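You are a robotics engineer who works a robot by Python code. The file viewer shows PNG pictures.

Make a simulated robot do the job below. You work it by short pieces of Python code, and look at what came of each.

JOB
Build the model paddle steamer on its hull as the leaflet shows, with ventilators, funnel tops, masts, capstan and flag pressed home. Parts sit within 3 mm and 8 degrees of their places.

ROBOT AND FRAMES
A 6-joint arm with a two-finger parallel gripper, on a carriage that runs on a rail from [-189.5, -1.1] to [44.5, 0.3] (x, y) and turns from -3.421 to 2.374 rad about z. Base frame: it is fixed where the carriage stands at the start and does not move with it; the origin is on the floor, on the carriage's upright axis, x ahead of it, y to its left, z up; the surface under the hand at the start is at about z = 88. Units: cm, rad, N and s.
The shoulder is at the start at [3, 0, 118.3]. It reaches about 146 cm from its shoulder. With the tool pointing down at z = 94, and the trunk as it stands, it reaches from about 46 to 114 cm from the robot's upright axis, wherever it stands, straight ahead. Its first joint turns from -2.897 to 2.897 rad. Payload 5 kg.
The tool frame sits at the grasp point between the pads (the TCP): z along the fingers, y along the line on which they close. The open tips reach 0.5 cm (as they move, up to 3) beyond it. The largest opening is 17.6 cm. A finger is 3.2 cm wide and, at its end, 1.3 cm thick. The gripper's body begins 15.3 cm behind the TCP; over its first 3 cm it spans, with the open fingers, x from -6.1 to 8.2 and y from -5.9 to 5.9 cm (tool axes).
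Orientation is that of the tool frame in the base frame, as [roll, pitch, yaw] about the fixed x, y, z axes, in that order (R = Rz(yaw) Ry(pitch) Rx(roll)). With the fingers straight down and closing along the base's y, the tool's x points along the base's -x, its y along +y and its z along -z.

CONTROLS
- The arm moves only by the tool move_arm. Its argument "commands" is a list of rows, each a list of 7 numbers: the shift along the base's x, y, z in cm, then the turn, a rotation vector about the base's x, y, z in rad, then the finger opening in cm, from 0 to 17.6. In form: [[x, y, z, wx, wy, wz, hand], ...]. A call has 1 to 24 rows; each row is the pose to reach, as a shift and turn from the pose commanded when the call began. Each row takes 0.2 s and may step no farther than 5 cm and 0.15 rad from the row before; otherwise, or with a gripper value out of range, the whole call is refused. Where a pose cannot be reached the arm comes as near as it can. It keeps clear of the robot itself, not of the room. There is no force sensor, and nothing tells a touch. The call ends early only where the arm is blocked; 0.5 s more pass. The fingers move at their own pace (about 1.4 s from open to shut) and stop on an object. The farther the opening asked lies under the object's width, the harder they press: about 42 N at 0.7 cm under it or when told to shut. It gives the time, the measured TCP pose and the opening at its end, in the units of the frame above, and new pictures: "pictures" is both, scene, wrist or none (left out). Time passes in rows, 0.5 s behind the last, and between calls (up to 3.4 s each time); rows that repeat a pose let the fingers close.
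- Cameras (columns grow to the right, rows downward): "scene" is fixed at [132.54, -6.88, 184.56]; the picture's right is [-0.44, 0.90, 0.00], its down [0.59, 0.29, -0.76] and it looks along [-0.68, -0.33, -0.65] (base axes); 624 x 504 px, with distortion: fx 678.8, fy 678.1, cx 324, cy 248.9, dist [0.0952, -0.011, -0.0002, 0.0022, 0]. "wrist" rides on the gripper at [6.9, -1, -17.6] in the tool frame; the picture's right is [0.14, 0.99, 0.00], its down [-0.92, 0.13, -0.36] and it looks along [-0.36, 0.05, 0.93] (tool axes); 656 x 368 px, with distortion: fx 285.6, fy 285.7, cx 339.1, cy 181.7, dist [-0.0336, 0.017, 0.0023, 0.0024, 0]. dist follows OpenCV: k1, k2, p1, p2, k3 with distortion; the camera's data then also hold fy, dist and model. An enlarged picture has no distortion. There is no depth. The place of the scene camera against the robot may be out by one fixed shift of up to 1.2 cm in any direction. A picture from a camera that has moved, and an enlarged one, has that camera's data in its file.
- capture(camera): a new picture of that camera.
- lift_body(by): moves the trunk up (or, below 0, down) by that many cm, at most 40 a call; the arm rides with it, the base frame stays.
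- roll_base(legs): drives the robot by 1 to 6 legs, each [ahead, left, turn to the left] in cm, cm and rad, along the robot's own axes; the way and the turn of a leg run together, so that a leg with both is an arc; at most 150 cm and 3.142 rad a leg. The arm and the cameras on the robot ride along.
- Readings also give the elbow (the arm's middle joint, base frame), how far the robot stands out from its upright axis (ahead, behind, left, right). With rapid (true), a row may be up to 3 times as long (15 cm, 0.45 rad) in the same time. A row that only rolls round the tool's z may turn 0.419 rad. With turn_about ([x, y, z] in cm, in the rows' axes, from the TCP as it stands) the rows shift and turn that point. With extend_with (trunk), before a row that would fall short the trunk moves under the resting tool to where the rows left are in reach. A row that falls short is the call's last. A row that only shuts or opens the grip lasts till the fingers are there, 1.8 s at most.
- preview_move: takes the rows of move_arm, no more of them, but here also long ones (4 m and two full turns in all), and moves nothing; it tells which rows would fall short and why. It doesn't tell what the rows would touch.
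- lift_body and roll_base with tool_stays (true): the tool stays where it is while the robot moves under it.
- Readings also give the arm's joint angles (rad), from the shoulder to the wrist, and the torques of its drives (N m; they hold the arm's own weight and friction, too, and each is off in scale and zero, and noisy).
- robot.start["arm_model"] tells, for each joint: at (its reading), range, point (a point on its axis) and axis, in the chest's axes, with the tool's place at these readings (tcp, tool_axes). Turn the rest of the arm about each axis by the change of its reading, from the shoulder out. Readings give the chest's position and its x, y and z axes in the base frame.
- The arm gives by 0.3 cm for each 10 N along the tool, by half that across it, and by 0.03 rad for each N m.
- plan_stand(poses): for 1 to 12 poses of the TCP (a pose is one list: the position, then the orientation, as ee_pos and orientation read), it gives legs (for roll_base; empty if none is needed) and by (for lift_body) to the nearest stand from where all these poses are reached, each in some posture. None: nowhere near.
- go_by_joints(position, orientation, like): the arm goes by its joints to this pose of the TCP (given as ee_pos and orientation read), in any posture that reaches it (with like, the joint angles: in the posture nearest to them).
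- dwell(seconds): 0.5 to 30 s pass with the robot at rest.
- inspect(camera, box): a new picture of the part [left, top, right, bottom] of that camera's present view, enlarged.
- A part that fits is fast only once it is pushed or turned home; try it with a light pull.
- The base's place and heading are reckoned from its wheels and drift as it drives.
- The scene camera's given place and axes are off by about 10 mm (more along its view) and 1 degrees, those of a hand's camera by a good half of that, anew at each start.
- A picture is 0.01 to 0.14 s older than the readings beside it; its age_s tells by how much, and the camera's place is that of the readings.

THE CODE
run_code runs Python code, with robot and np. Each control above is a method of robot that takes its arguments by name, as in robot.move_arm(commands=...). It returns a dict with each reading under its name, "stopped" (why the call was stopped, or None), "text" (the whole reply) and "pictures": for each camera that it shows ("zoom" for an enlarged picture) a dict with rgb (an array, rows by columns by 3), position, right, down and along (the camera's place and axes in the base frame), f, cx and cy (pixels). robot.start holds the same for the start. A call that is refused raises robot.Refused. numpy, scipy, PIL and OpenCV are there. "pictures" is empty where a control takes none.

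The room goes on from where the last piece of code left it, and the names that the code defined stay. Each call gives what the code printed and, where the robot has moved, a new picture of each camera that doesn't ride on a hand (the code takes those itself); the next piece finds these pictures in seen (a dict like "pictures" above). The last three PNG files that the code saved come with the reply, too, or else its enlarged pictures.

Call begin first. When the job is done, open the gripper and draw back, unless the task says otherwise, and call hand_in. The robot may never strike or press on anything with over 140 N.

Request:
begin()

```text
The code runs in /workdir/runs/start0.
t: 0.0
ee_pos: [4.6, -58.85, 118.47]
orientation: [3.141, 0.0, -3.141]
finger_gap: 17.62
joint angles: [1.543, 0.258, 0.0, 2.049, 0.0, 0.836, -1.543]
joint torques: [-4.12, -46.4, 1.37, -15.9, 0.27, 0.49, 0.43]
elbow: [3.28, -21.05, 180.18]
trunk travel left (down, up): [-15.0, 20.0]
robot x, y, heading: [0.05, -0.15, 0.001]
stands out: [67.6, 212.6, 33.5, 70.8]
chest position: [0.01, 0.12, 118.28]
chest axes: [[1.0, 0.0, 0.0], [0.0, 1.0, 0.0], [0.0, 0.0, 1.0]]
at 0 s; pictures: scene
```

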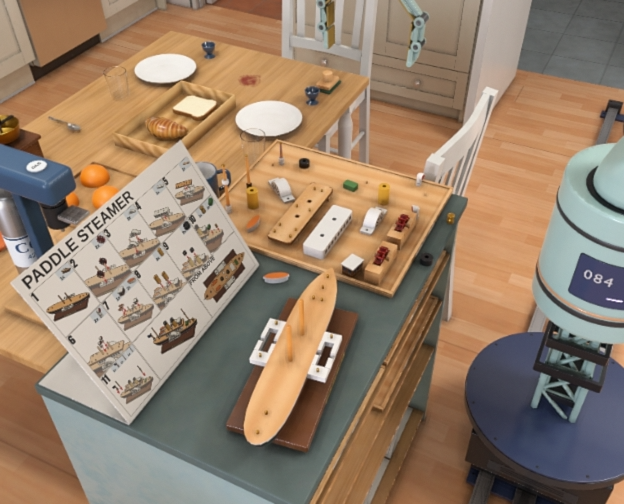

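```python
print({k:(v if k!='pictures' else None) for k,v in robot.start.items()})
from PIL import Image
r=robot.inspect(camera='scene',box=[0,130,270,430])
print(r['text'])
Image.fromarray(r['pictures']['zoom']['rgb']).save('a.png')
r=robot.inspect(camera='scene',box=[210,120,470,310])
Image.fromarray(r['pictures']['zoom']['rgb']).save('b.png')
r=robot.capture(camera='wrist')
Image.fromarray(r['pictures']['wrist']['rgb']).save('c.png')
print({k:v for k,v in r['pictures']['wrist'].items() if k!='rgb'})
```

```text
{'stopped': None, 'text': 't: 0.0\nee_pos: [4.6, -58.85, 118.47]\norientation: [3.141, 0.0, -3.141]\nfinger_gap: 17.62\njoint angles: [1.543, 0.258, 0.0, 2.049, 0.0, 0.836, -1.543]\njoint torques: [-4.12, -46.4, 1.37, -15.9, 0.27, 0.49, 0.43]\nelbow: [3.28, -21.05, 180.18]\ntrunk travel left (down, up): [-15.0, 20.0]\nrobot x, y, heading: [0.05, -0.15, 0.001]\nstands out: [67.6, 212.6, 33.5, 70.8]\nchest position: [0.01, 0.12, 118.28]\nchest axes: [[1.0, 0.0, 0.0], [0.0, 1.0, 0.0], [0.0, 0.0, 1.0]]', 't': 0.0, 'ee_pos': [4.6, -58.85, 118.47], 'orientation': [3.141, 0.0, -3.141], 'finger_gap': 17.62, 'joint angles': [1.543, 0.258, 0.0, 2.049, 0.0, 0.836, -1.543], 'joint torques': [-4.12, -46.4, 1.37, -15.9, 0.27, 0.49, 0.43], 'elbow': [3.28, -21.05, 180.18], 'trunk travel left (down, up)': [-15.0, 20.0], 'robot x, y, heading': [0.05, -0.15, 0.001], 'stands out': [67.6, 212.6, 33.5, 70.8], 'chest position': [0.01, 0.12, 118.28], 'chest axes': [[1.0, 0.0, 0.0], [0.0, 1.0, 0.0], [0.0, 0.0, 1.0]], 'pictures': None, 'arm_model': {'at': [1.54235, 0.25813, 0.0, 2.04814, -0.00017, 0.83514, -1.54235], 'range': [[-2.86234, 2.86234], [-1.46608, 2.05949], [0.0, 0.0], [0.03491, 2.56563], [-2.86234, 2.86234], [-2.00713, 2.00713], [-3.00197, 3.00197]], 'point': [[3.0, 0.0, -17.8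], [3.0, 0.0, 0.0], [3.14, -4.97, 18.84], [3.6, -20.93, 61.66], [4.0, -35.1, 54.89], [4.67, -58.81, 33.43], [4.67, -58.81, 26.43]], 'axis': [[0.0, 0.0, -1.0], [0.9996, 0.0284, 0.0], [0.0, 0.0, 0.0], [0.9996, 0.0284, 0.0], [0.0211, -0.7412, -0.671], [0.9996, 0.0285, -0.0001], [-0.0001, -0.0001, -1.0]], 'slides': [False, False, False, False, False, False, False], 'tcp': [4.67, -58.81, 0.13], 'tool_axes': [[-1.0, 0.0, 0.0001], [0.0, 1.0, -0.0001], [-0.0001, -0.0001, -1.0]]}}
1.68 times; it has an f, cx and cy of its own
{'position': array([ -2.17, -60.  , 135.92]), 'right': array([-1.377e-01,  9.905e-01, -3.000e-04]), 'down': array([0.9239, 0.1285, 0.3604]), 'along': array([ 0.357 ,  0.0493, -0.9328]), 'f': 285.6, 'cx': 339.1, 'cy': 181.7, 'fy': 285.7, 'dist': array([-0.0336,  0.017 ,  0.0023,  0.0024,  0.    ]), 'model': 'radial', 'age_s': 0.043}
at 0 s; pictures: a.png, b.png, c.png
```

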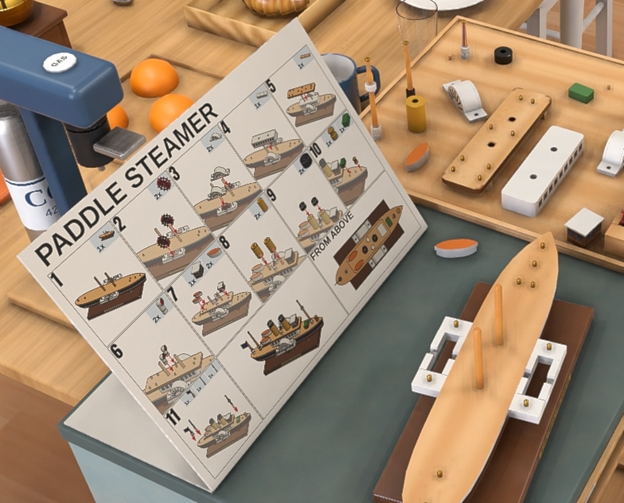

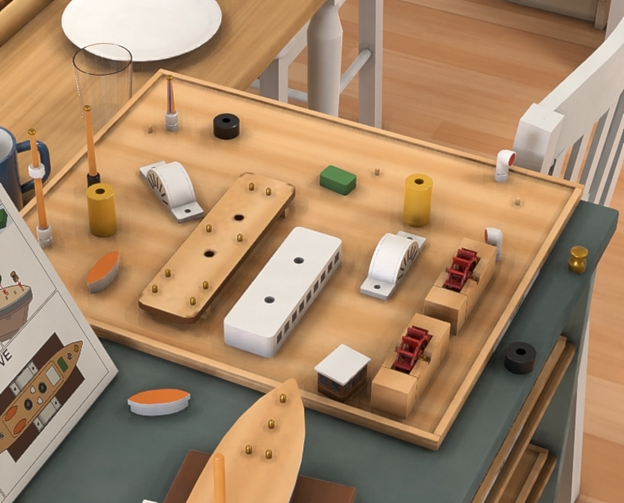

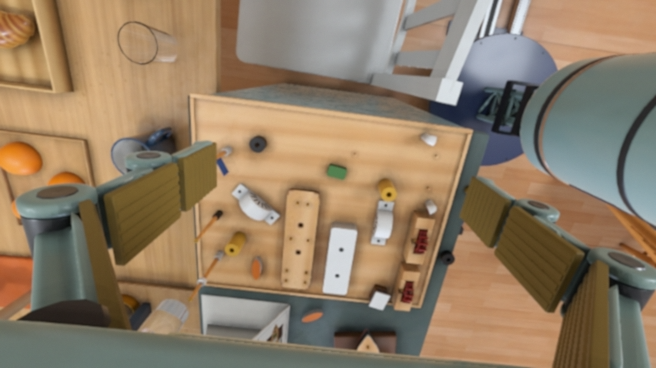

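```python
import cv2
def zoom(cam,box,name=None):
    r=robot.inspect(camera=cam,box=[int(b) for b in box])
    p=r['pictures']['zoom']
    if name: Image.fromarray(p['rgb']).save(name)
    return p
p=zoom('scene',[20,250,124,334],'a.png');print(p['rgb'].shape,{k:v for k,v in p.items() if k!='rgb'})
p=zoom('scene',[90,195,194,279],'b.png')
p=zoom('scene',[135,155,239,239],'c.png')
```

```text
(503, 624, 3) {'position': array([132.54,  -6.88, 184.56]), 'right': array([-0.4408,  0.8976,  0.    ]), 'down': array([ 0.5877,  0.2886, -0.7558]), 'along': array([-0.6785, -0.3331, -0.6548]), 'f': 4096.8, 'cx': 1814.8, 'cy': -6.9, 'age_s': 0.037}
at 0 s; pictures: a.png, b.png, c.png
```

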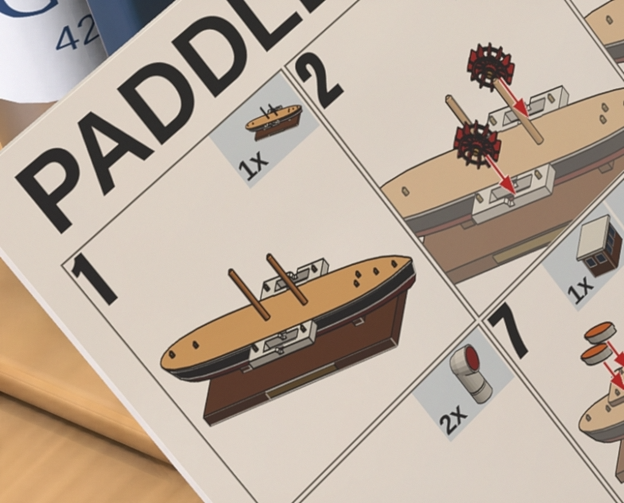

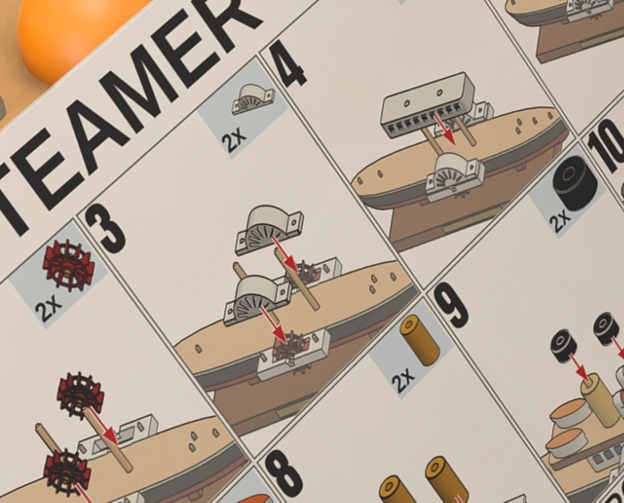

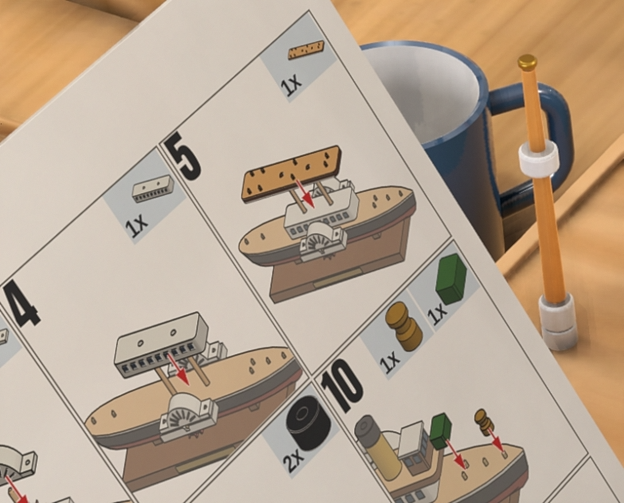

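```python
SC=robot.capture(camera='scene')['pictures']['scene']
print({k:v for k,v in SC.items() if k!='rgb'})
def Kof(p): return np.array([[p['f'],0,p['cx']],[0,p.get('fy',p['f']),p['cy']],[0,0,1.]])
def und(p,uv):
    uv=np.array(uv,float).reshape(-1,1,2)
    d=p.get('dist',None)
    return cv2.undistortPoints(uv,Kof(p),None if d is None else np.array(d,float)).reshape(-1,2)
cn=und(SC,[[11,283],[181,141],[259,266],[129,424]])
W,H=2000,1400
Hm=cv2.getPerspectiveTransform(np.float32([[0,0],[W,0],[W,H],[0,H]]),np.float32(cn))
out=np.zeros((H,W,3),np.uint8)
for y in range(130,430,70):
    for x in range(0,260,88):
        p=zoom('scene',[x,y,x+104,y+84])
        M=Kof(p)@Hm
        w=cv2.warpPerspective(p['rgb'],M,(W,H),flags=cv2.INTER_CUBIC|cv2.WARP_INVERSE_MAP)
        m=np.zeros(p['rgb'].shape[:2],np.uint8);m[6:-6,6:-6]=255
        m=cv2.warpPerspective(m,M,(W,H),flags=cv2.INTER_NEAREST|cv2.WARP_INVERSE_MAP)
        out[m>0]=w[m>0]
LEAF=out
Image.fromarray(out).save('leaf.png')
Image.fromarray(out[150:1000,:1200]).save('a.png')
Image.fromarray(out[150:1000,800:]).save('b.png')
Image.fromarray(out[930:,:]).save('c.png')
```

```text
{'position': array([132.54,  -6.88, 184.56]), 'right': array([-0.4408,  0.8976,  0.    ]), 'down': array([ 0.5877,  0.2886, -0.7558]), 'along': array([-0.6785, -0.3331, -0.6548]), 'f': 678.8, 'cx': 324.0, 'cy': 248.9, 'fy': 678.1, 'dist': array([ 0.0952, -0.011 , -0.0002,  0.0022,  0.    ]), 'model': 'radial', 'age_s': 0.037}
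at 0 s; pictures: a.png, b.png, c.png
```

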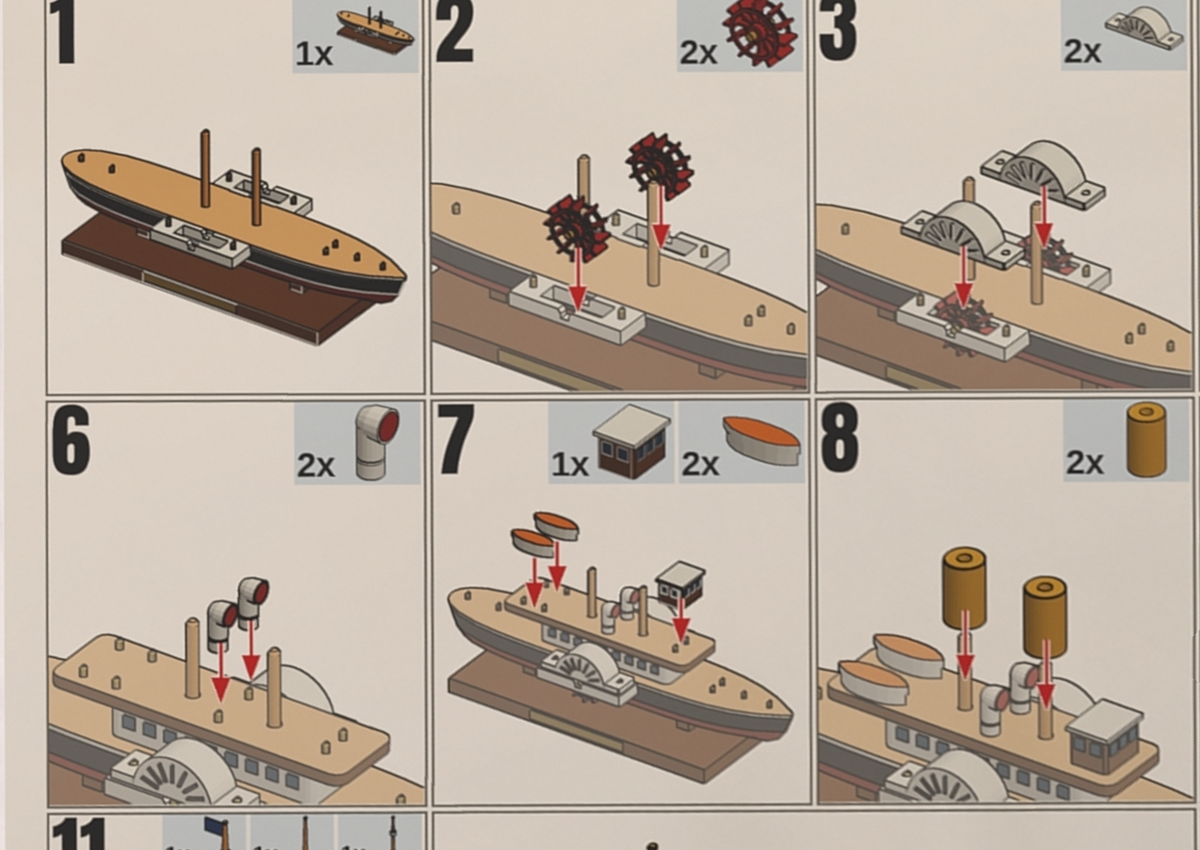

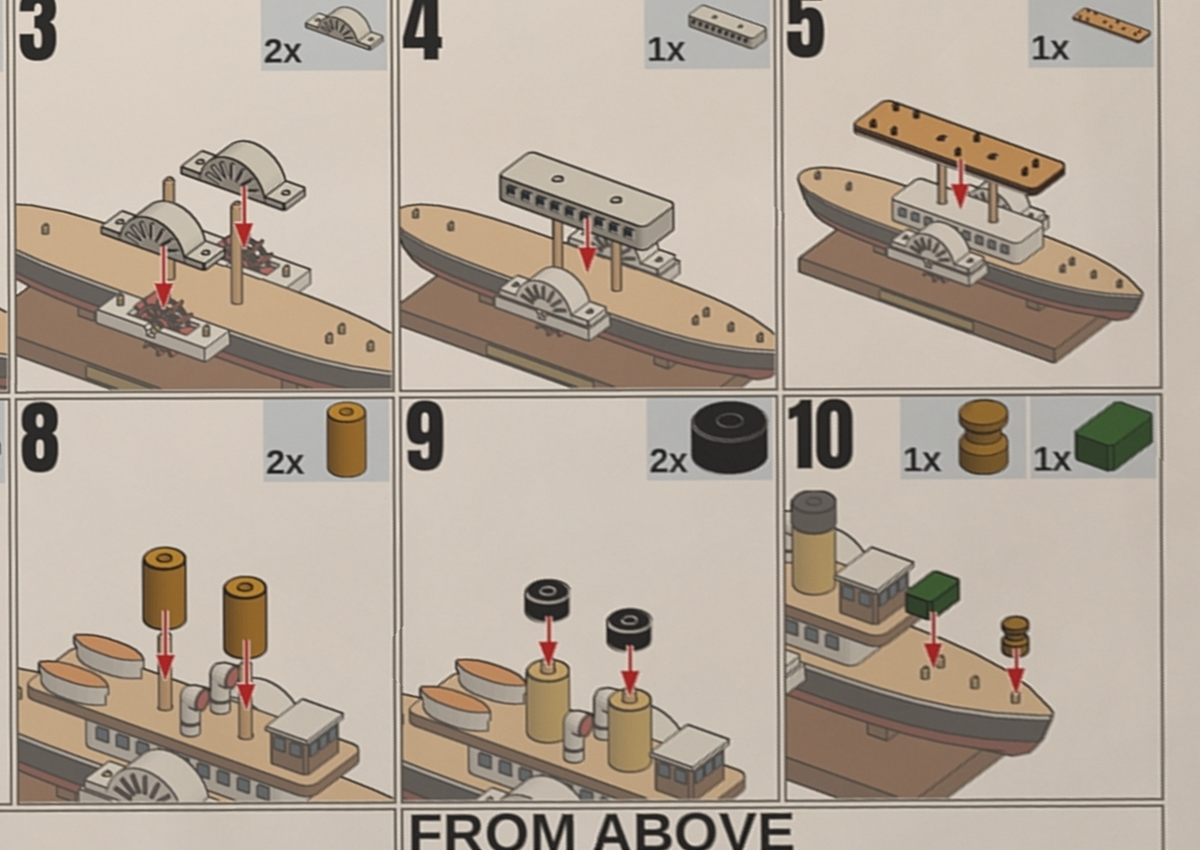

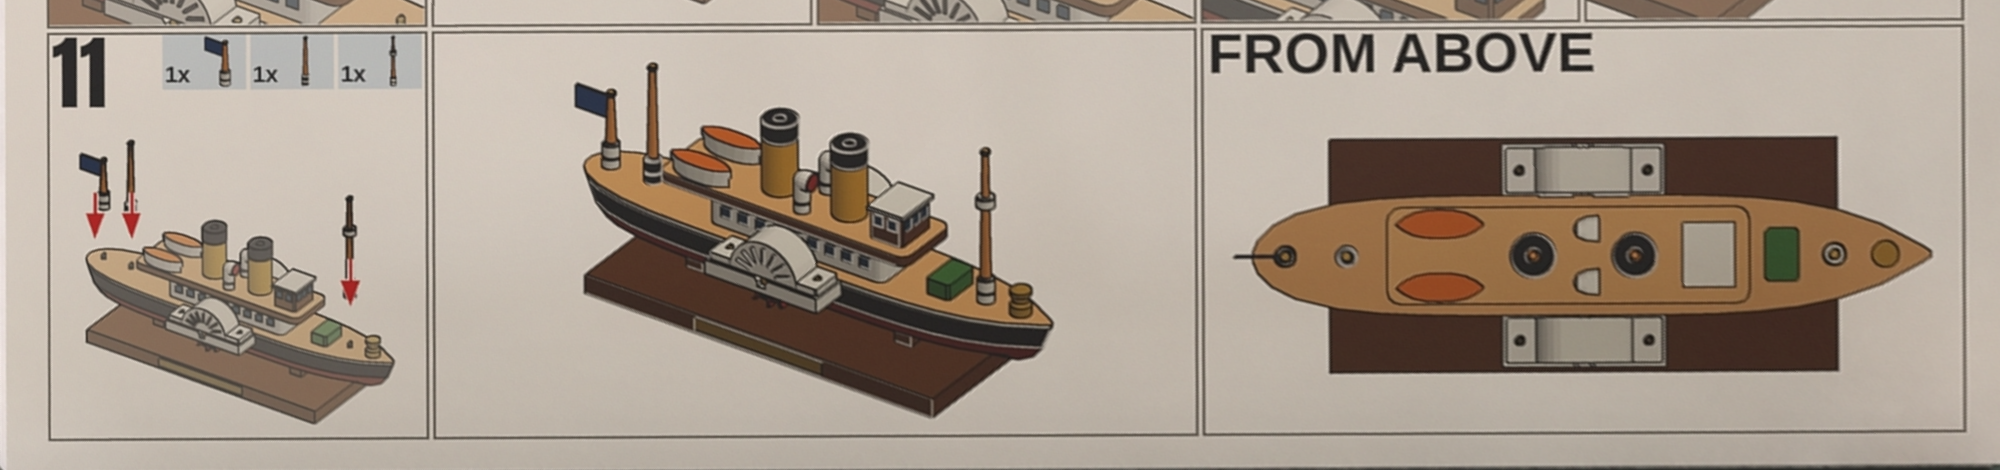

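```python
def up(a,s): return cv2.resize(a,None,fx=s,fy=s,interpolation=cv2.INTER_CUBIC)
def save(a,n): Image.fromarray(a).save(n)
save(up(LEAF[970:1360,540:1090],2),'a.png')
save(up(LEAF[1040:1330,1210:1960],2),'b.png')
save(up(LEAF[545:960,430:1200],1.8),'c.png')
```

```text
at 0 s; pictures: a.png, b.png, c.png
```

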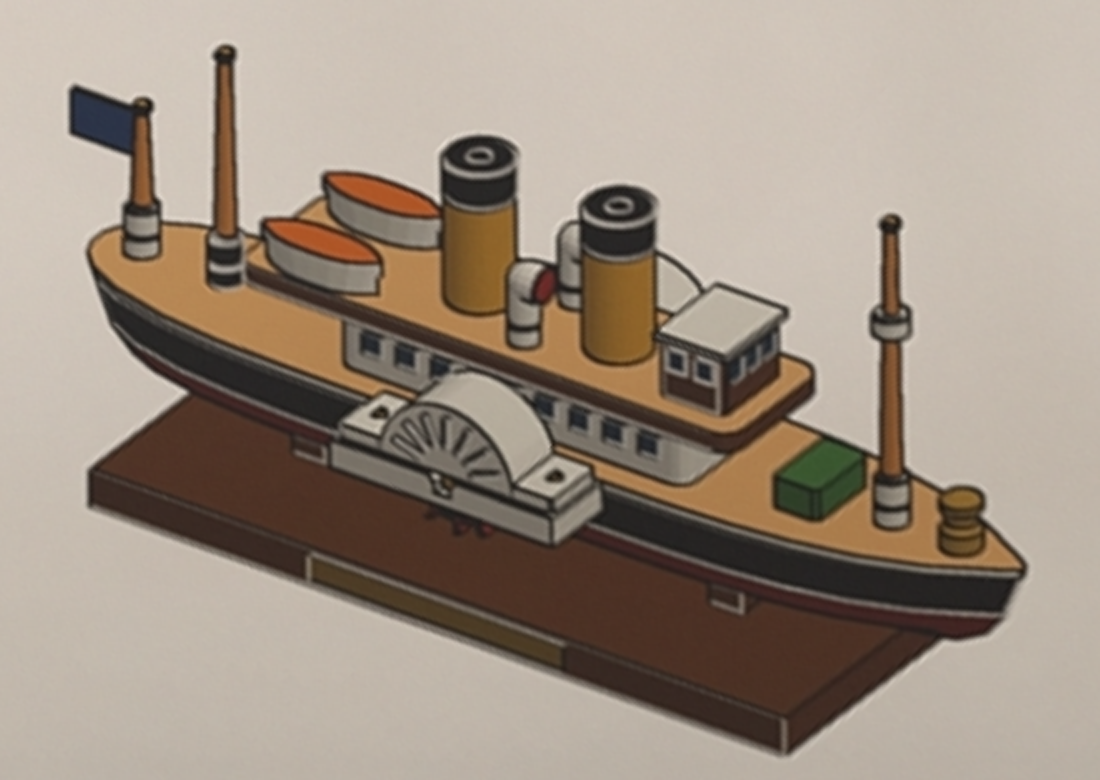

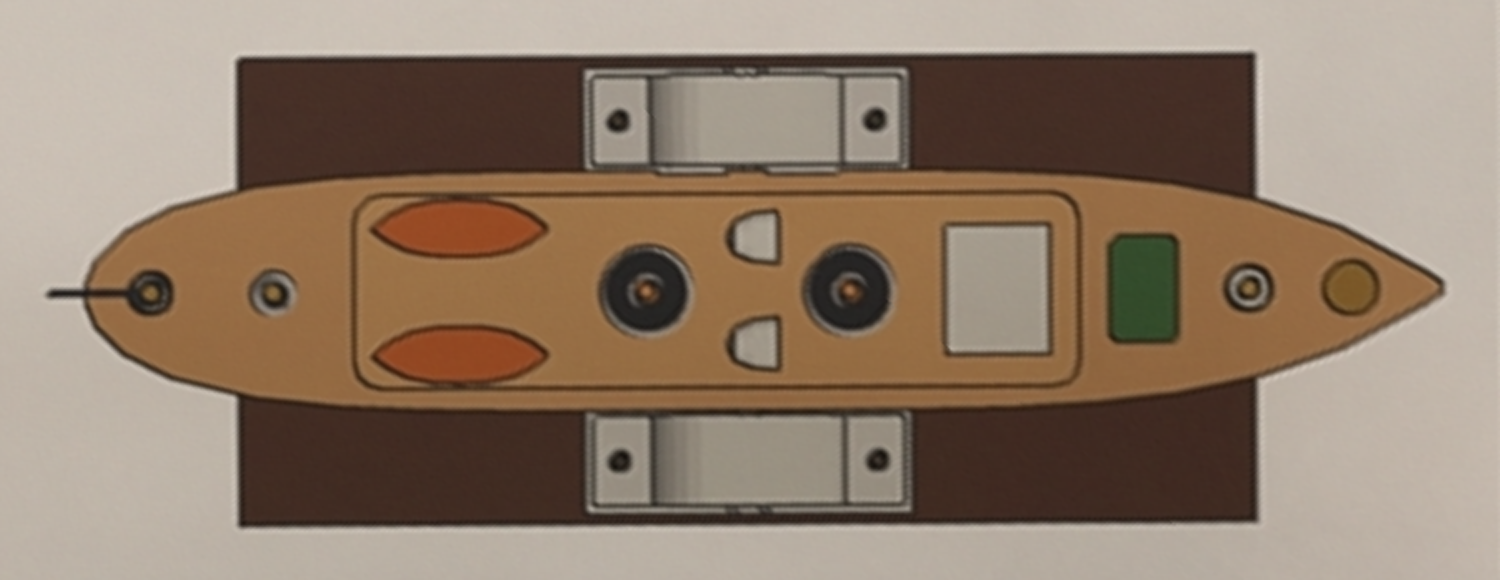

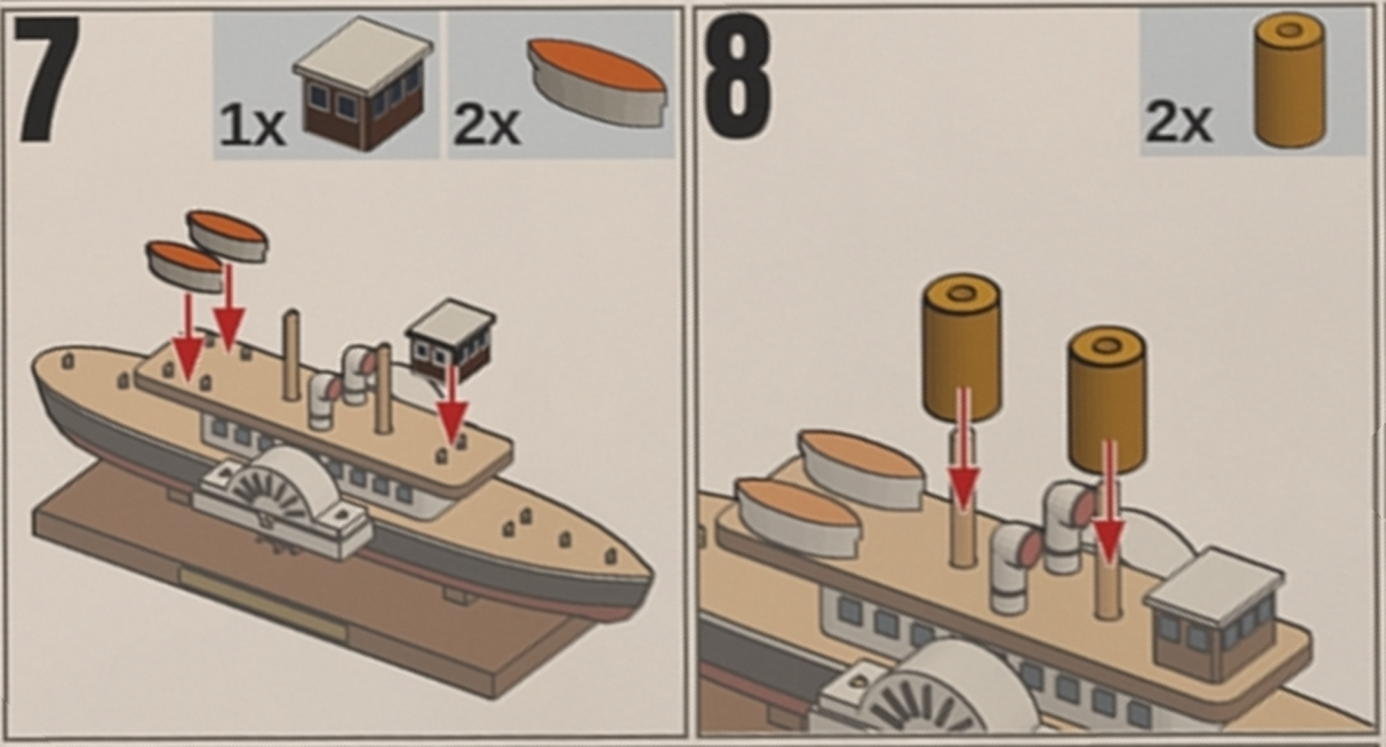

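```python
a=zoom('scene',[345,200,449,294])['rgb'];b=zoom('scene',[215,130,319,224])['rgb']
save(np.hstack([a,b]),'a.png')
a=zoom('scene',[235,185,339,279])['rgb'];b=zoom('scene',[365,160,469,254])['rgb']
save(np.hstack([a,b]),'b.png')
a=zoom('scene',[245,295,349,389])['rgb'];b=zoom('scene',[265,240,369,334])['rgb']
save(np.hstack([a,b]),'c.png')
```

```text
at 0 s; pictures: a.png, b.png, c.png
```

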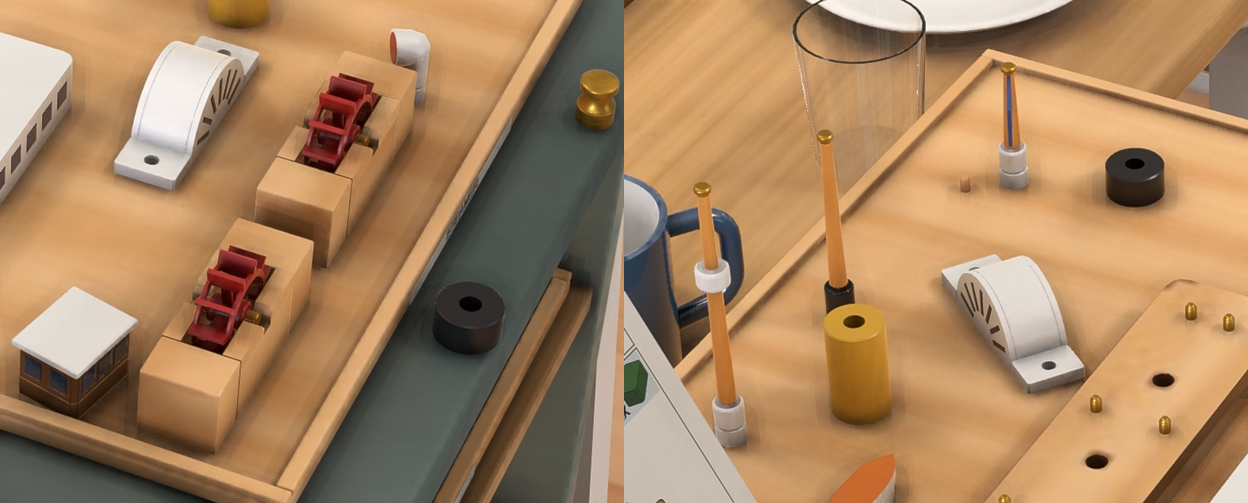

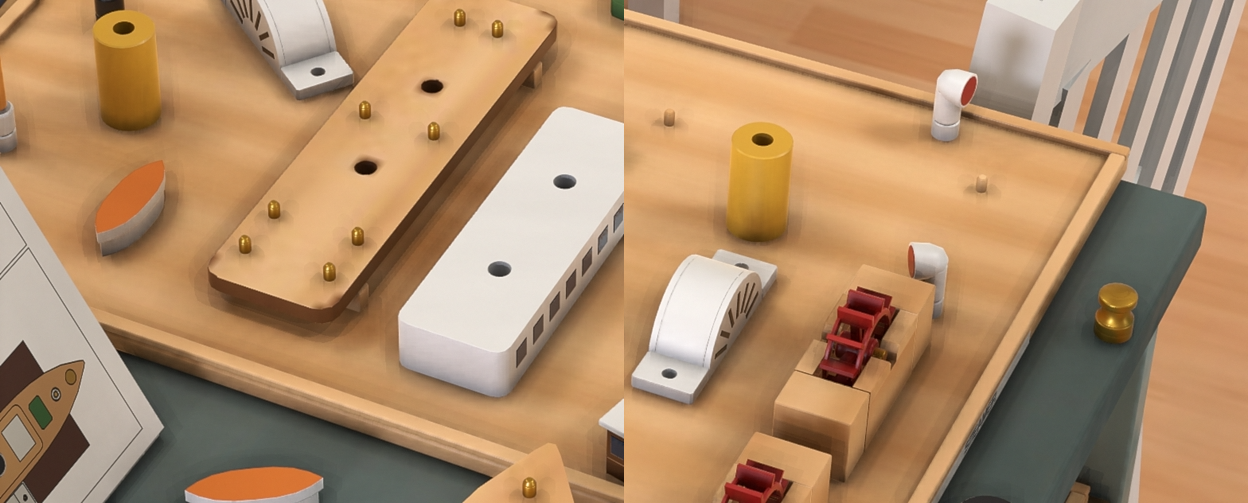

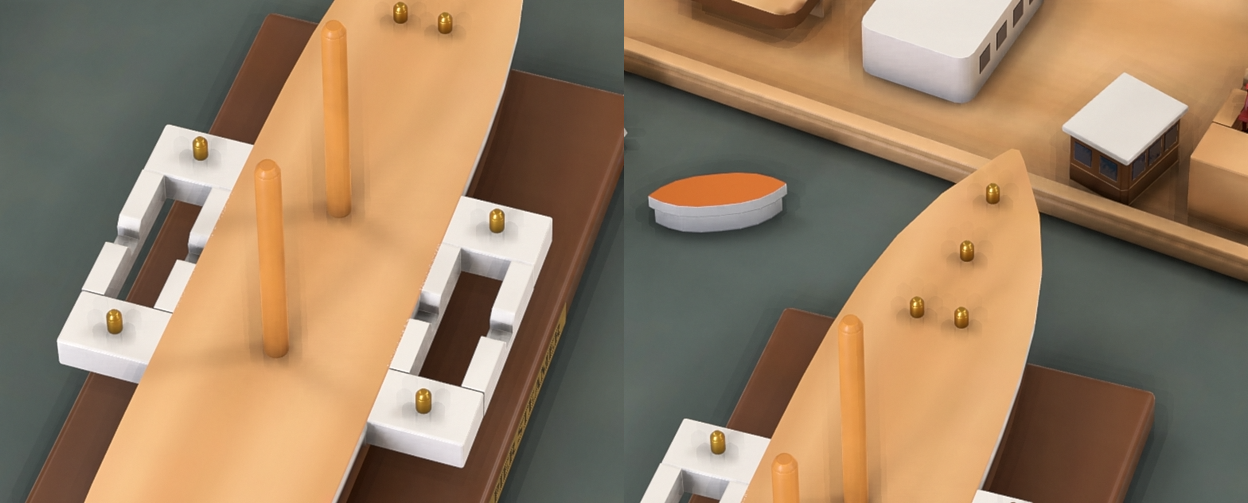

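```python
import time, os
print(os.cpu_count())
from scipy.spatial.transform import Rotation as Rot
np.set_printoptions(precision=3,suppress=True,linewidth=150)
def Rc(p): return np.stack([p['right'],p['down'],p['along']],1)
def ray(p,uv):
    n=und(p,uv); d=np.c_[n,np.ones(len(n))]@Rc(p).T
    return np.array(p['position']),d/np.linalg.norm(d,axis=1)[:,None]
def onz(p,uv,z):
    o,d=ray(p,uv); return o+d*((z-o[2])/d[:,2])[:,None]
for n,uv,z in [('capstan',(451,222),88),('top2',(426,264),88),('boat2',(276,279),89),('bow',(332,269),95),('stern',(256,443),95),('flag',(281,167),89),('vent1',(419,185),89),('foremast',(228,211),89),('wheel1',(402,224),93),('wheel2',(383,254),93),('leafTL',(11,283),110),('leafTR',(181,141),110),('leafBL',(129,424),88),('leafBR',(259,266),88)]:
    q=onz(SC,uv,z)[0];print(n,q,np.hypot(*q[:2]).round(1))
```

```text
2
capstan [ 11.437 -34.282  88.   ] 36.1
top2 [ 27.369 -34.52   88.   ] 44.1
boat2 [ 46.293 -60.156  89.   ] 75.9
bow [ 44.425 -48.403  95.   ] 65.7
stern [ 84.363 -41.957  95.   ] 94.2
flag [ 10.225 -78.884  89.   ] 79.5
vent1 [  2.389 -45.354  89.   ] 45.4
foremast [ 31.302 -81.127  89.   ] 87.0
wheel1 [ 22.952 -42.032  93.   ] 47.9
wheel2 [ 33.79  -41.955  93.   ] 53.9
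leafTL [ 84.129 -85.089 110.   ] 119.7
leafTR [ 37.94  -85.856 110.   ] 93.9
leafBL [ 86.592 -65.49   88.   ] 108.6
leafBR [ 43.483 -65.882  88.   ] 78.9
at 0 s; pictures: none, as the robot has not moved
```

```python
R0=np.diag([-1.,1,-1])
def Rz(a): return Rot.from_rotvec([0,0,a]).as_matrix()
def Rd(yaw): return Rz(yaw)@R0
class S: pass
S.p=np.array(robot.start['ee_pos'],float); S.R=R0.copy(); S.g=17.6; S.last=robot.start; S.log=[]
def meas(r=None):
    r=r or S.last
    return np.array(r['ee_pos'],float),Rot.from_euler('xyz',r['orientation']).as_matrix()
def send(poses,**kw):
    # poses: list of (p,R,g) absolute
    for i in range(0,len(poses),24):
        ch=poses[i:i+24]
        rows=[[*map(float,p-S.p),*map(float,Rot.from_matrix(R@S.R.T).as_rotvec()),float(g)] for p,R,g in ch]
        r=robot.move_arm(commands=rows,**kw)
        S.last=r
        S.p,S.R,S.g=ch[-1][0].copy(),ch[-1][1].copy(),ch[-1][2]
        S.log.append((S.p.copy(),S.R.copy(),S.g,r['ee_pos'],r['orientation'],r['finger_gap'],r['joint torques'],r['stopped']))
        if r['stopped']:
            print('STOPPED',r['text'])
            S.p,S.R=meas(r)
            raise RuntimeError('stopped')
    return r
def yawof(R):
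    M=R@R0.T; return np.arctan2(M[1,0],M[0,0])
def go(p=None,R=None,g=None,step=4.0,rstep=0.12,hold=0,**kw):
    p=S.p.copy() if p is None else np.array(p,float)
    R=S.R if R is None else (Rd(R) if np.isscalar(R) else R)
    g=S.g if g is None else g
    rv=Rot.from_matrix(R@S.R.T).as_rotvec()
    n=int(max(1,np.ceil(np.linalg.norm(p-S.p)/step),np.ceil(np.linalg.norm(rv)/rstep)))
    poses=[(S.p+(p-S.p)*k/n,Rot.from_rotvec(rv*k/n).as_matrix()@S.R,g) for k in range(1,n+1)]+[(p,R,g)]*hold
    return send(poses,**kw)
def st():
    p,R=meas()
    print('cmd',S.p,'yaw %.3f'%yawof(S.R),'err',p-S.p,'rot',Rot.from_matrix(R@S.R.T).as_rotvec(),'gap',S.last['finger_gap'],'tq',S.last['joint torques'],'q',S.last['joint angles'],'chest',S.last['chest position'])
def wr(name=None):
    p=robot.capture(camera='wrist')['pictures']['wrist']
    if name: save(p['rgb'],name)
    return p
go([50,-52,118],hold=2);st()
wr('a.png')
```

```text
cmd [ 50. -52. 118.] yaw 0.000 err [ 0.08  0.19 -0.09] rot [0.001 0.002 0.001] gap 17.62 tq [-4.99, -56.67, 3.72, -18.66, 0.21, 0.44, 0.32] q [0.833, 0.408, 0.0, 1.813, -0.002, 0.922, -0.833] chest [-0.0, 0.13, 118.28]
at 3 s; pictures: scene, a.png
```

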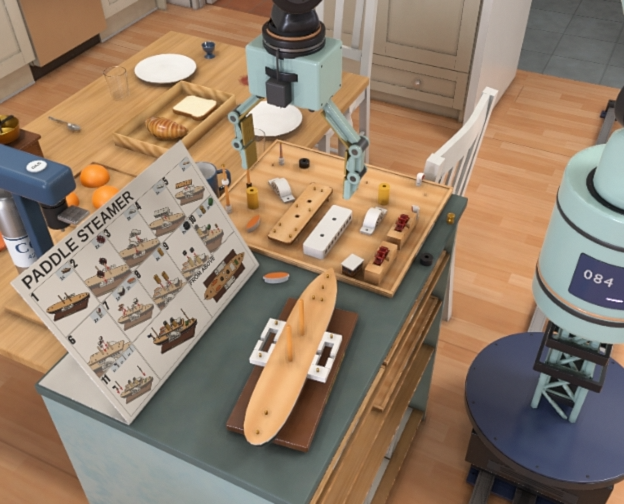

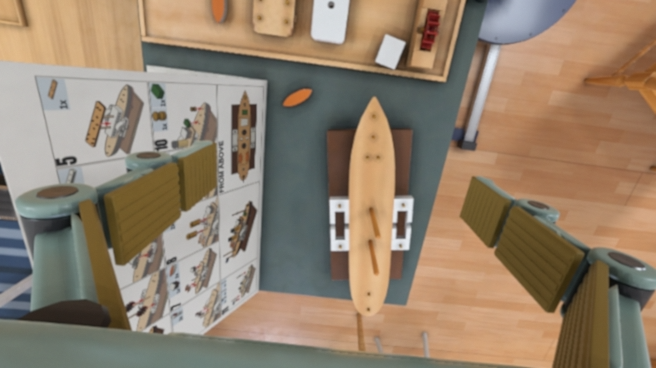

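```python
ims=[];ws=[];GP={}
for g in [17.6,8,4,0]:
    go(g=g,hold=3);st()
    p=zoom('scene',[210,60,400,230]);ims.append(p['rgb']);w=wr();ws.append(w['rgb']);GP[g]=(p,w,S.last)
save(np.vstack([np.hstack(ims[:2]),np.hstack(ims[2:])]),'a.png')
save(np.vstack([np.hstack(ws[:2]),np.hstack(ws[2:])]),'b.png')
```

```text
cmd [ 50. -52. 118.] yaw 0.000 err [ 0.08  0.16 -0.09] rot [0.001 0.    0.001] gap 17.62 tq [-5.1, -57.17, 2.15, -18.08, 0.0, 0.66, 0.29] q [0.834, 0.408, 0.0, 1.813, 0.0, 0.92, -0.834] chest [0.01, 0.12, 118.28]
cmd [ 50. -52. 118.] yaw 0.000 err [ 0.08  0.16 -0.1 ] rot [0.001 0.    0.001] gap 7.93 tq [-5.51, -56.89, 2.93, -19.41, 0.01, 0.53, 0.17] q [0.834, 0.408, 0.0, 1.813, 0.0, 0.92, -0.834] chest [0.01, 0.12, 118.28]
cmd [ 50. -52. 118.] yaw 0.000 err [ 0.08  0.16 -0.11] rot [0.001 0.    0.001] gap 3.95 tq [-5.14, -58.83, 3.29, -17.95, 0.09, 0.39, 0.16] q [0.834, 0.408, 0.0, 1.813, 0.0, 0.92, -0.834] chest [0.01, 0.12, 118.28]
cmd [ 50. -52. 118.] yaw 0.000 err [ 0.08  0.16 -0.1 ] rot [0.001 0.    0.001] gap 0.0 tq [-5.51, -56.61, 1.79, -18.59, 0.17, 0.48, 0.28] q [0.834, 0.408, 0.0, 1.813, 0.0, 0.92, -0.834] chest [0.01, 0.12, 118.28]
at 9 s; pictures: scene, a.png, b.png
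```

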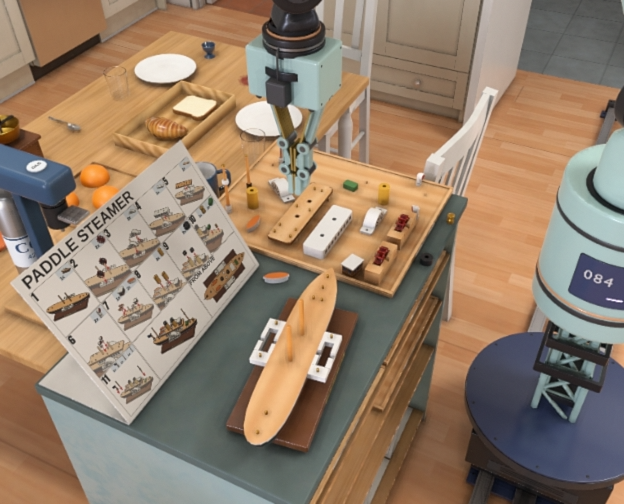

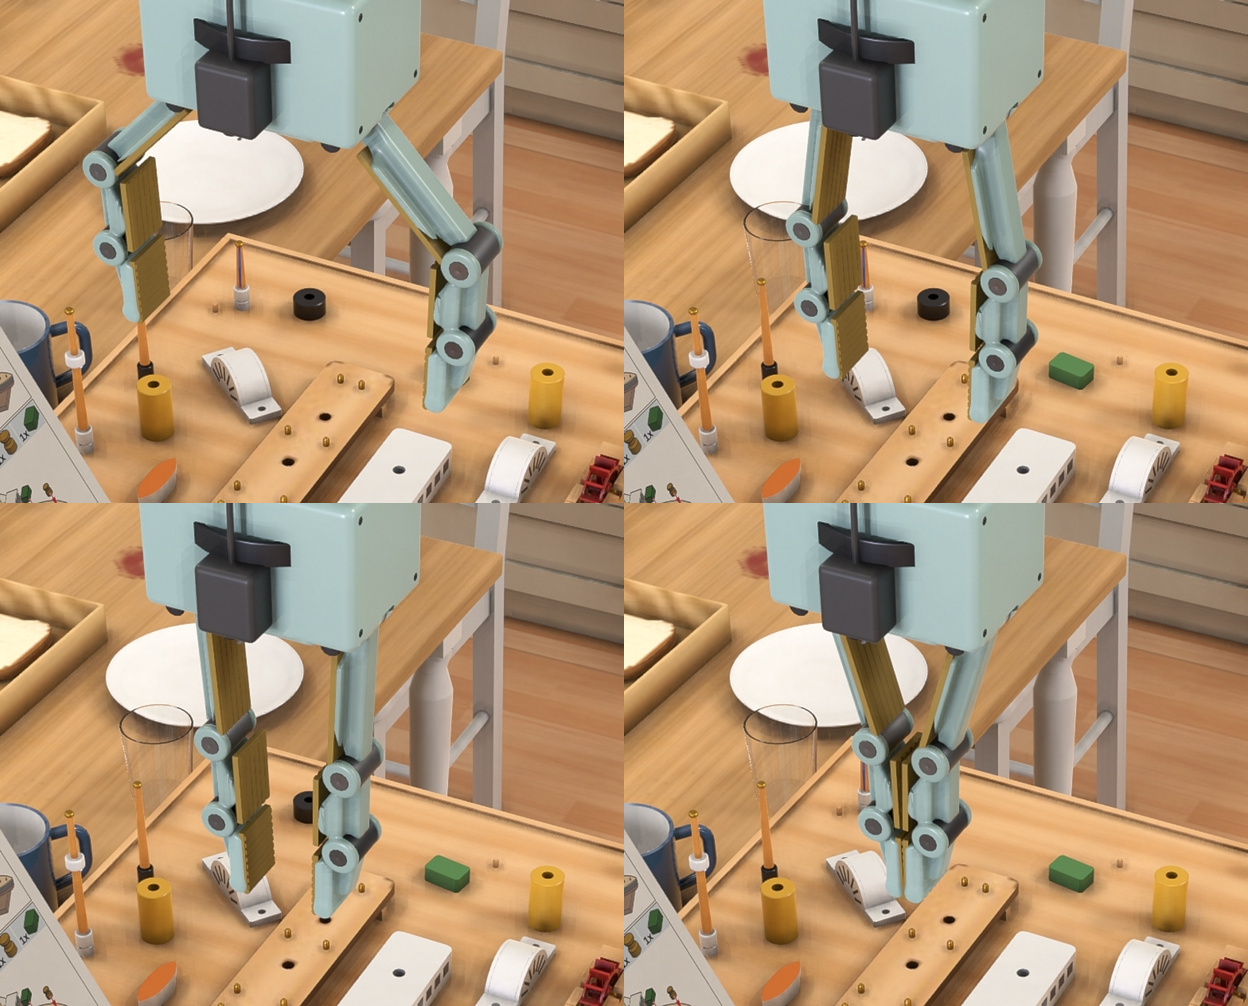

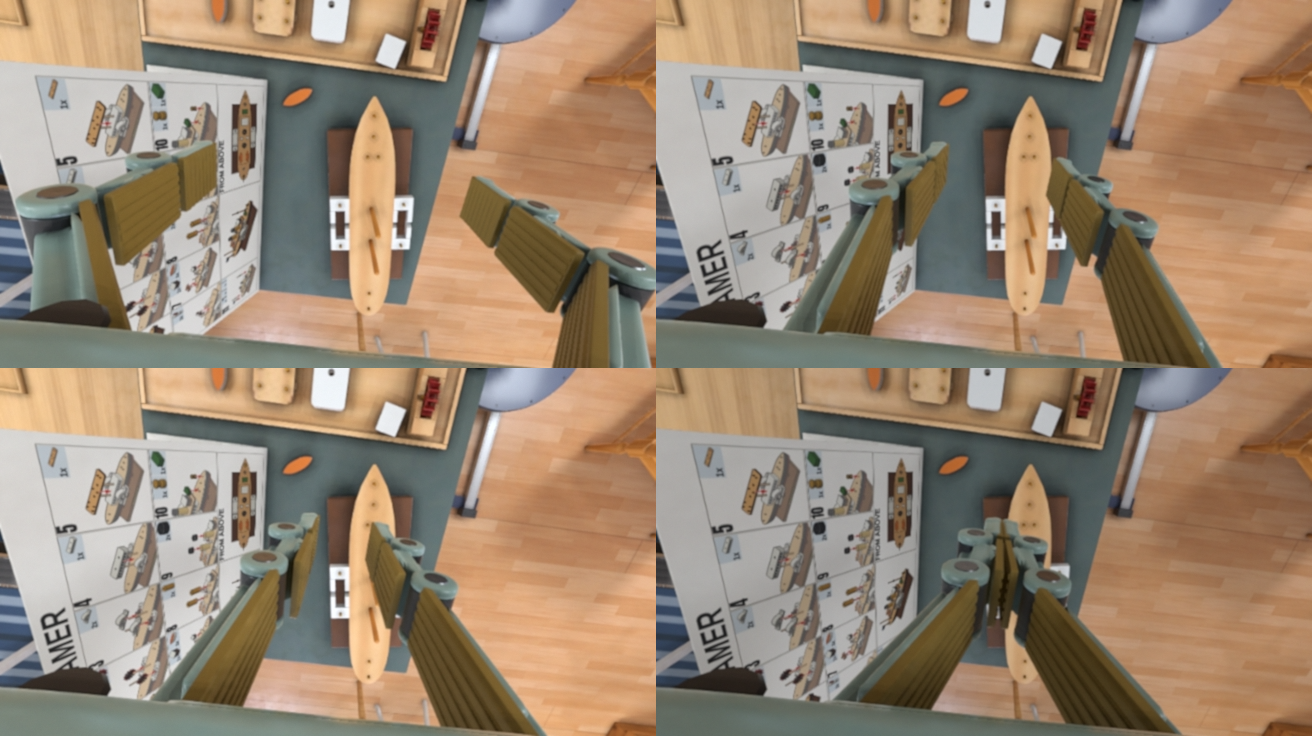

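```python
go(g=14,hold=2)
t=time.time()
p=zoom('wrist',[280,90,444,182],'a.png');print(time.time()-t,p['rgb'].shape,{k:v for k,v in p.items() if k!='rgb'})
WC=wr()
def mosaic(cam,box,s,tile=None):
    # undistorted pinhole mosaic of 'box' (raw px) at scale s
    base=WC if cam=='wrist' else SC
    Hh,Ww=base['rgb'].shape[:2]
    tw,th=int(round(Ww/s)),int(round(Hh/s))
    x0,y0,x1,y1=box
    f=base['f']*s; cx=(base['cx']-x0)*s; cy=(base['cy']-y0)*s
    W,H=int((x1-x0)*s),int((y1-y0)*s)
    Km=np.array([[f,0,cx],[0,f,cy],[0,0,1]])
    out=np.zeros((H,W,3),np.uint8)
    def starts(a,b,t,m):
        n=1 if b-a<=t else int(np.ceil((b-a-t)/(t-8)))+1
        return [int(min(max(0,v),m-t)) for v in np.linspace(a,max(a,b-t),n)]
    for y in starts(y0,y1,th,Hh):
        for x in starts(x0,x1,tw,Ww):
            p=zoom(cam,[x,y,x+tw,y+th])
            M=Kof(p)@np.linalg.inv(Km)
            w=cv2.warpAffine(p['rgb'],M[:2],(W,H),flags=cv2.INTER_CUBIC|cv2.WARP_INVERSE_MAP)
            m=np.zeros(p['rgb'].shape[:2],np.uint8);m[2:-2,2:-2]=255
            m=cv2.warpAffine(m,M[:2],(W,H),flags=cv2.INTER_NEAREST|cv2.WARP_INVERSE_MAP)
            out[m>0]=w[m>0]
    d=dict(rgb=out,f=f,cx=cx,cy=cy,position=p['position'],right=p['right'],down=p['down'],along=p['along'],cam=cam)
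    d['cmd']=(S.p.copy(),S.R.copy());d['meas']=meas();d['q']=S.last['joint angles']
    return d
t=time.time()
m=mosaic('wrist',[100,0,560,330],3);print(time.time()-t)
save(m['rgb'],'b.png')
```

```text
1.3034639358520508 (373, 656, 3) {'position': array([ 43.05, -52.81, 135.53]), 'right': array([-0.138,  0.991,  0.001]), 'down': array([0.923, 0.129, 0.362]), 'along': array([ 0.358,  0.051, -0.932]), 'f': 1134.3, 'cx': 236.9, 'cy': 369.6, 'age_s': 0.047}
7.906053304672241
at 11 s; pictures: scene, a.png, b.png
```

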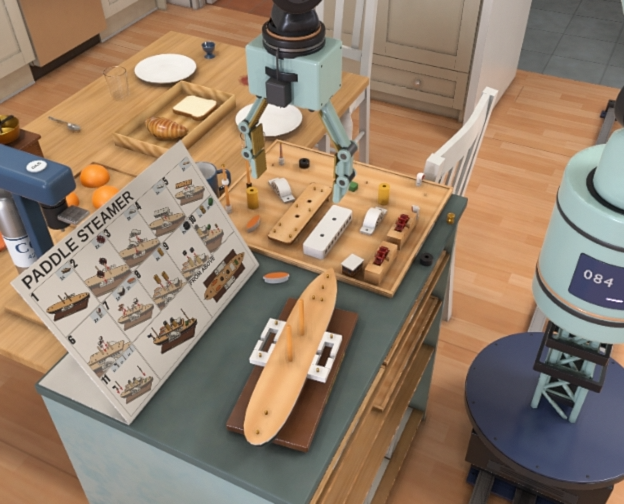

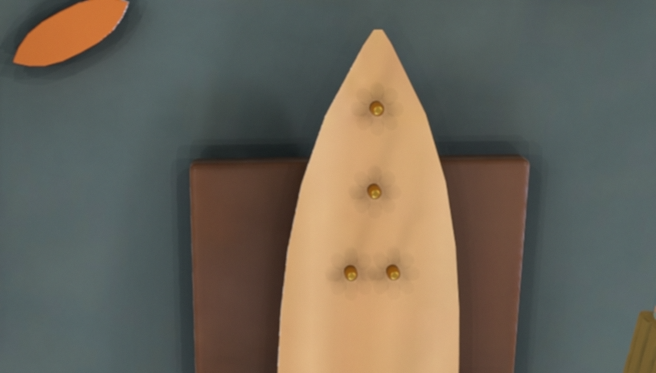

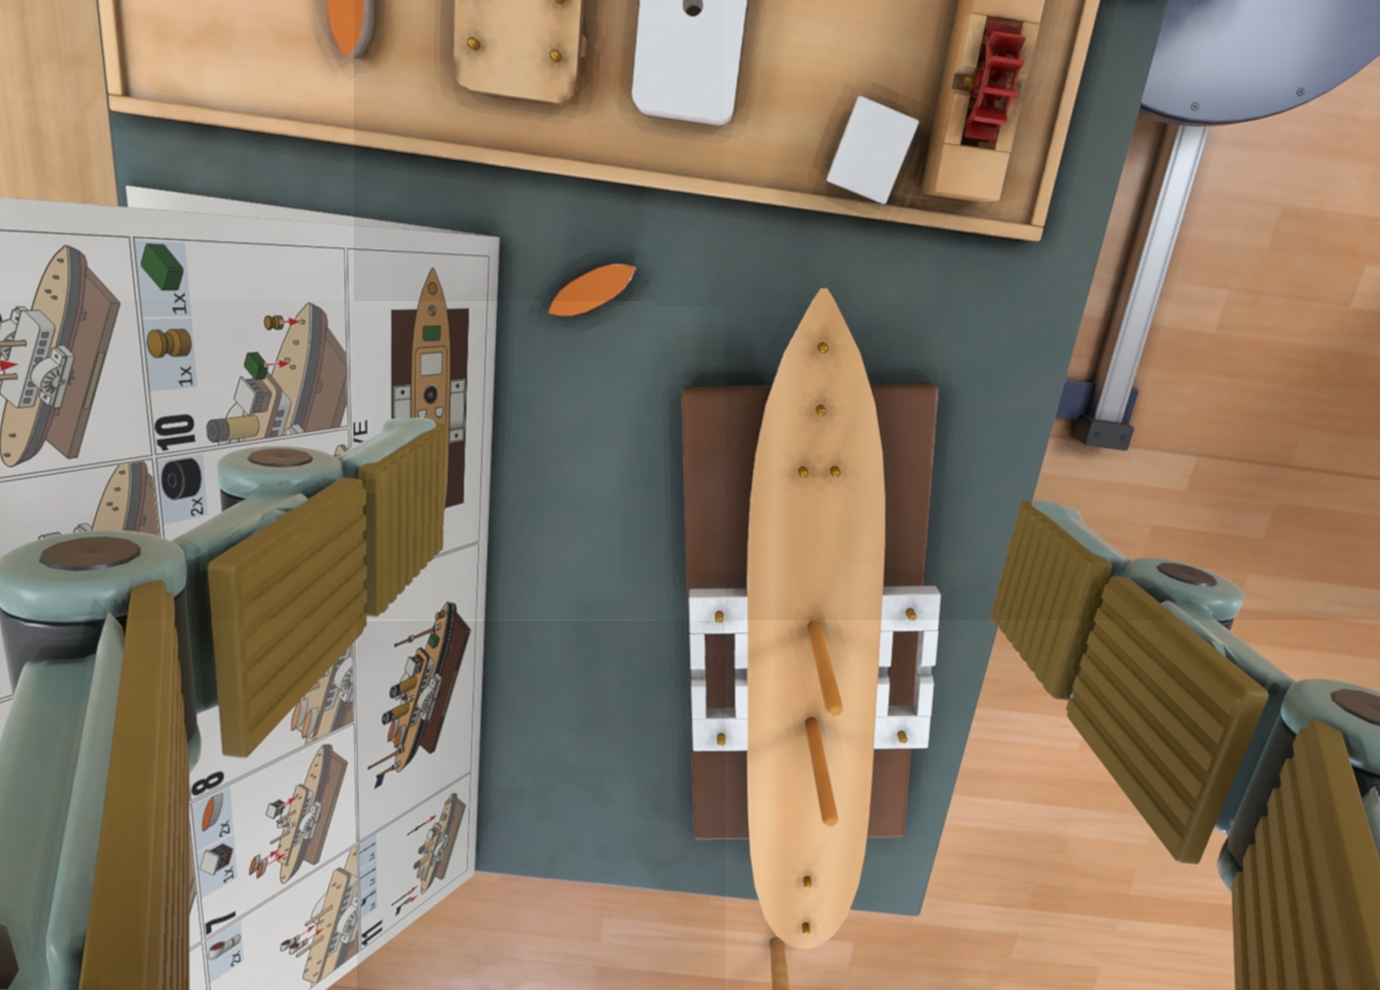

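```python
def cyaw():
    q=S.last['joint angles']; y0=-(q[0]+q[6])+S.last['robot x, y, heading'][2]; y=yawof(S.R)
    return y+2*np.pi*np.round((y0-y)/(2*np.pi))
def goy(p=None,yaw=None,g=None,step=4.0,rstep=0.14,hold=2,tilt=None):
    p=S.p.copy() if p is None else np.array(p,float)
    y0=cyaw(); yaw=y0 if yaw is None else yaw
    g=S.g if g is None else g
    t0=Rot.from_matrix(S.R@Rd(y0).T).as_rotvec(); t1=np.zeros(3) if tilt is None else np.array(tilt,float)
    n=int(max(1,np.ceil(np.linalg.norm(p-S.p)/step),np.ceil((abs(yaw-y0)+np.linalg.norm(t1-t0))/rstep)))
    poses=[(S.p+(p-S.p)*k/n,Rot.from_rotvec(t0+(t1-t0)*k/n).as_matrix()@Rd(y0+(yaw-y0)*k/n),g) for k in range(1,n+1)]
    poses+=[poses[-1]]*hold
    return send(poses)
V=[m]
def view(p,yaw,tilt=None,box=[100,0,560,320],s=3):
    goy(p,yaw,tilt=tilt,hold=3);st()
    V.append(mosaic('wrist',box,s))
for p,y in [([60,-48,112],0),([46,-48,110],0.7),([60,-50,114],1.57),([52,-55,113],-0.8),([60,-47,114],-1.57),([66,-50,114],-2.4),([68,-48,113],-3.14),([48,-52,112],-3.14)]:
    view(p,y)
save(np.vstack([np.hstack([cv2.resize(v['rgb'],None,fx=.4,fy=.4,interpolation=cv2.INTER_AREA) for v in V[1+i*4:5+i*4]]) for i in range(2)]),'a.png')
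```

```text
cmd [ 60. -48. 112.] yaw 0.000 err [ 0.02 -0.04 -0.09] rot [0.001 0.002 0.001] gap 13.94 tq [-5.74, -62.87, 2.75, -15.78, 0.21, 0.35, 0.27] q [0.698, 0.517, 0.0, 1.766, -0.003, 0.86, -0.698] chest [0.01, 0.12, 118.28]
cmd [ 46. -48. 110.] yaw 0.700 err [0.17 0.05 0.14] rot [-0.005 -0.    -0.   ] gap 13.94 tq [-4.95, -53.16, 1.85, -16.86, -0.12, 0.52, 0.2] q [0.836, 0.414, 0.0, 2.018, -0.005, 0.709, -1.531] chest [0.02, 0.12, 118.28]
cmd [ 60. -50. 114.] yaw 1.570 err [ 0.12 -0.03 -0.12] rot [-0.002 -0.002  0.002] gap 13.94 tq [-4.99, -63.67, 2.33, -18.21, 0.09, 0.5, 0.44] q [0.721, 0.515, 0.0, 1.717, 0.002, 0.906, -2.293] chest [-0.0, 0.12, 118.28]
cmd [ 52. -55. 113.] yaw -0.800 err [-0.02  0.02 -0.03] rot [-0.002  0.003 -0.003] gap 13.94 tq [-5.29, -60.94, 2.41, -16.73, -0.1, 0.68, 0.13] q [0.841, 0.497, 0.0, 1.778, -0.002, 0.867, -0.04] chest [0.01, 0.12, 118.28]
cmd [ 60. -47. 114.] yaw -1.570 err [ 0.18  0.06 -0.02] rot [-0.002  0.003  0.002] gap 13.94 tq [-4.05, -61.15, 1.25, -18.9, -0.05, 0.52, 0.28] q [0.686, 0.49, 0.0, 1.763, -0.003, 0.887, 0.883] chest [0.01, 0.13, 118.28]
cmd [ 66. -50. 114.] yaw -2.400 err [ 0.04  0.17 -0.11] rot [-0.002  0.001 -0.003] gap 13.94 tq [-4.64, -66.13, 1.43, -19.28, 0.04, 0.38, 0.33] q [0.668, 0.576, 0.0, 1.6, -0.002, 0.963, 1.735] chest [0.01, 0.13, 118.28]
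cmd [ 68. -48. 113.] yaw -3.140 err [0.09 0.05 0.01] rot [-0.001  0.002 -0.002] gap 13.94 tq [-4.64, -67.63, 1.5, -17.86, 0.41, 0.47, 0.24] q [0.635, 0.588, 0.0, 1.599, 0.002, 0.955, 2.506] chest [0.01, 0.12, 118.28]
cmd [ 48. -52. 112.] yaw -3.140 err [0.01 0.01 0.03] rot [ 0.002 -0.003  0.   ] gap 13.94 tq [-4.2, -57.58, 0.59, -17.24, 0.17, 0.62, 0.18] q [0.859, 0.445, 0.0, 1.902, 0.005, 0.794, 2.278] chest [0.02, 0.12, 118.28]
at 28 s; pictures: scene
```

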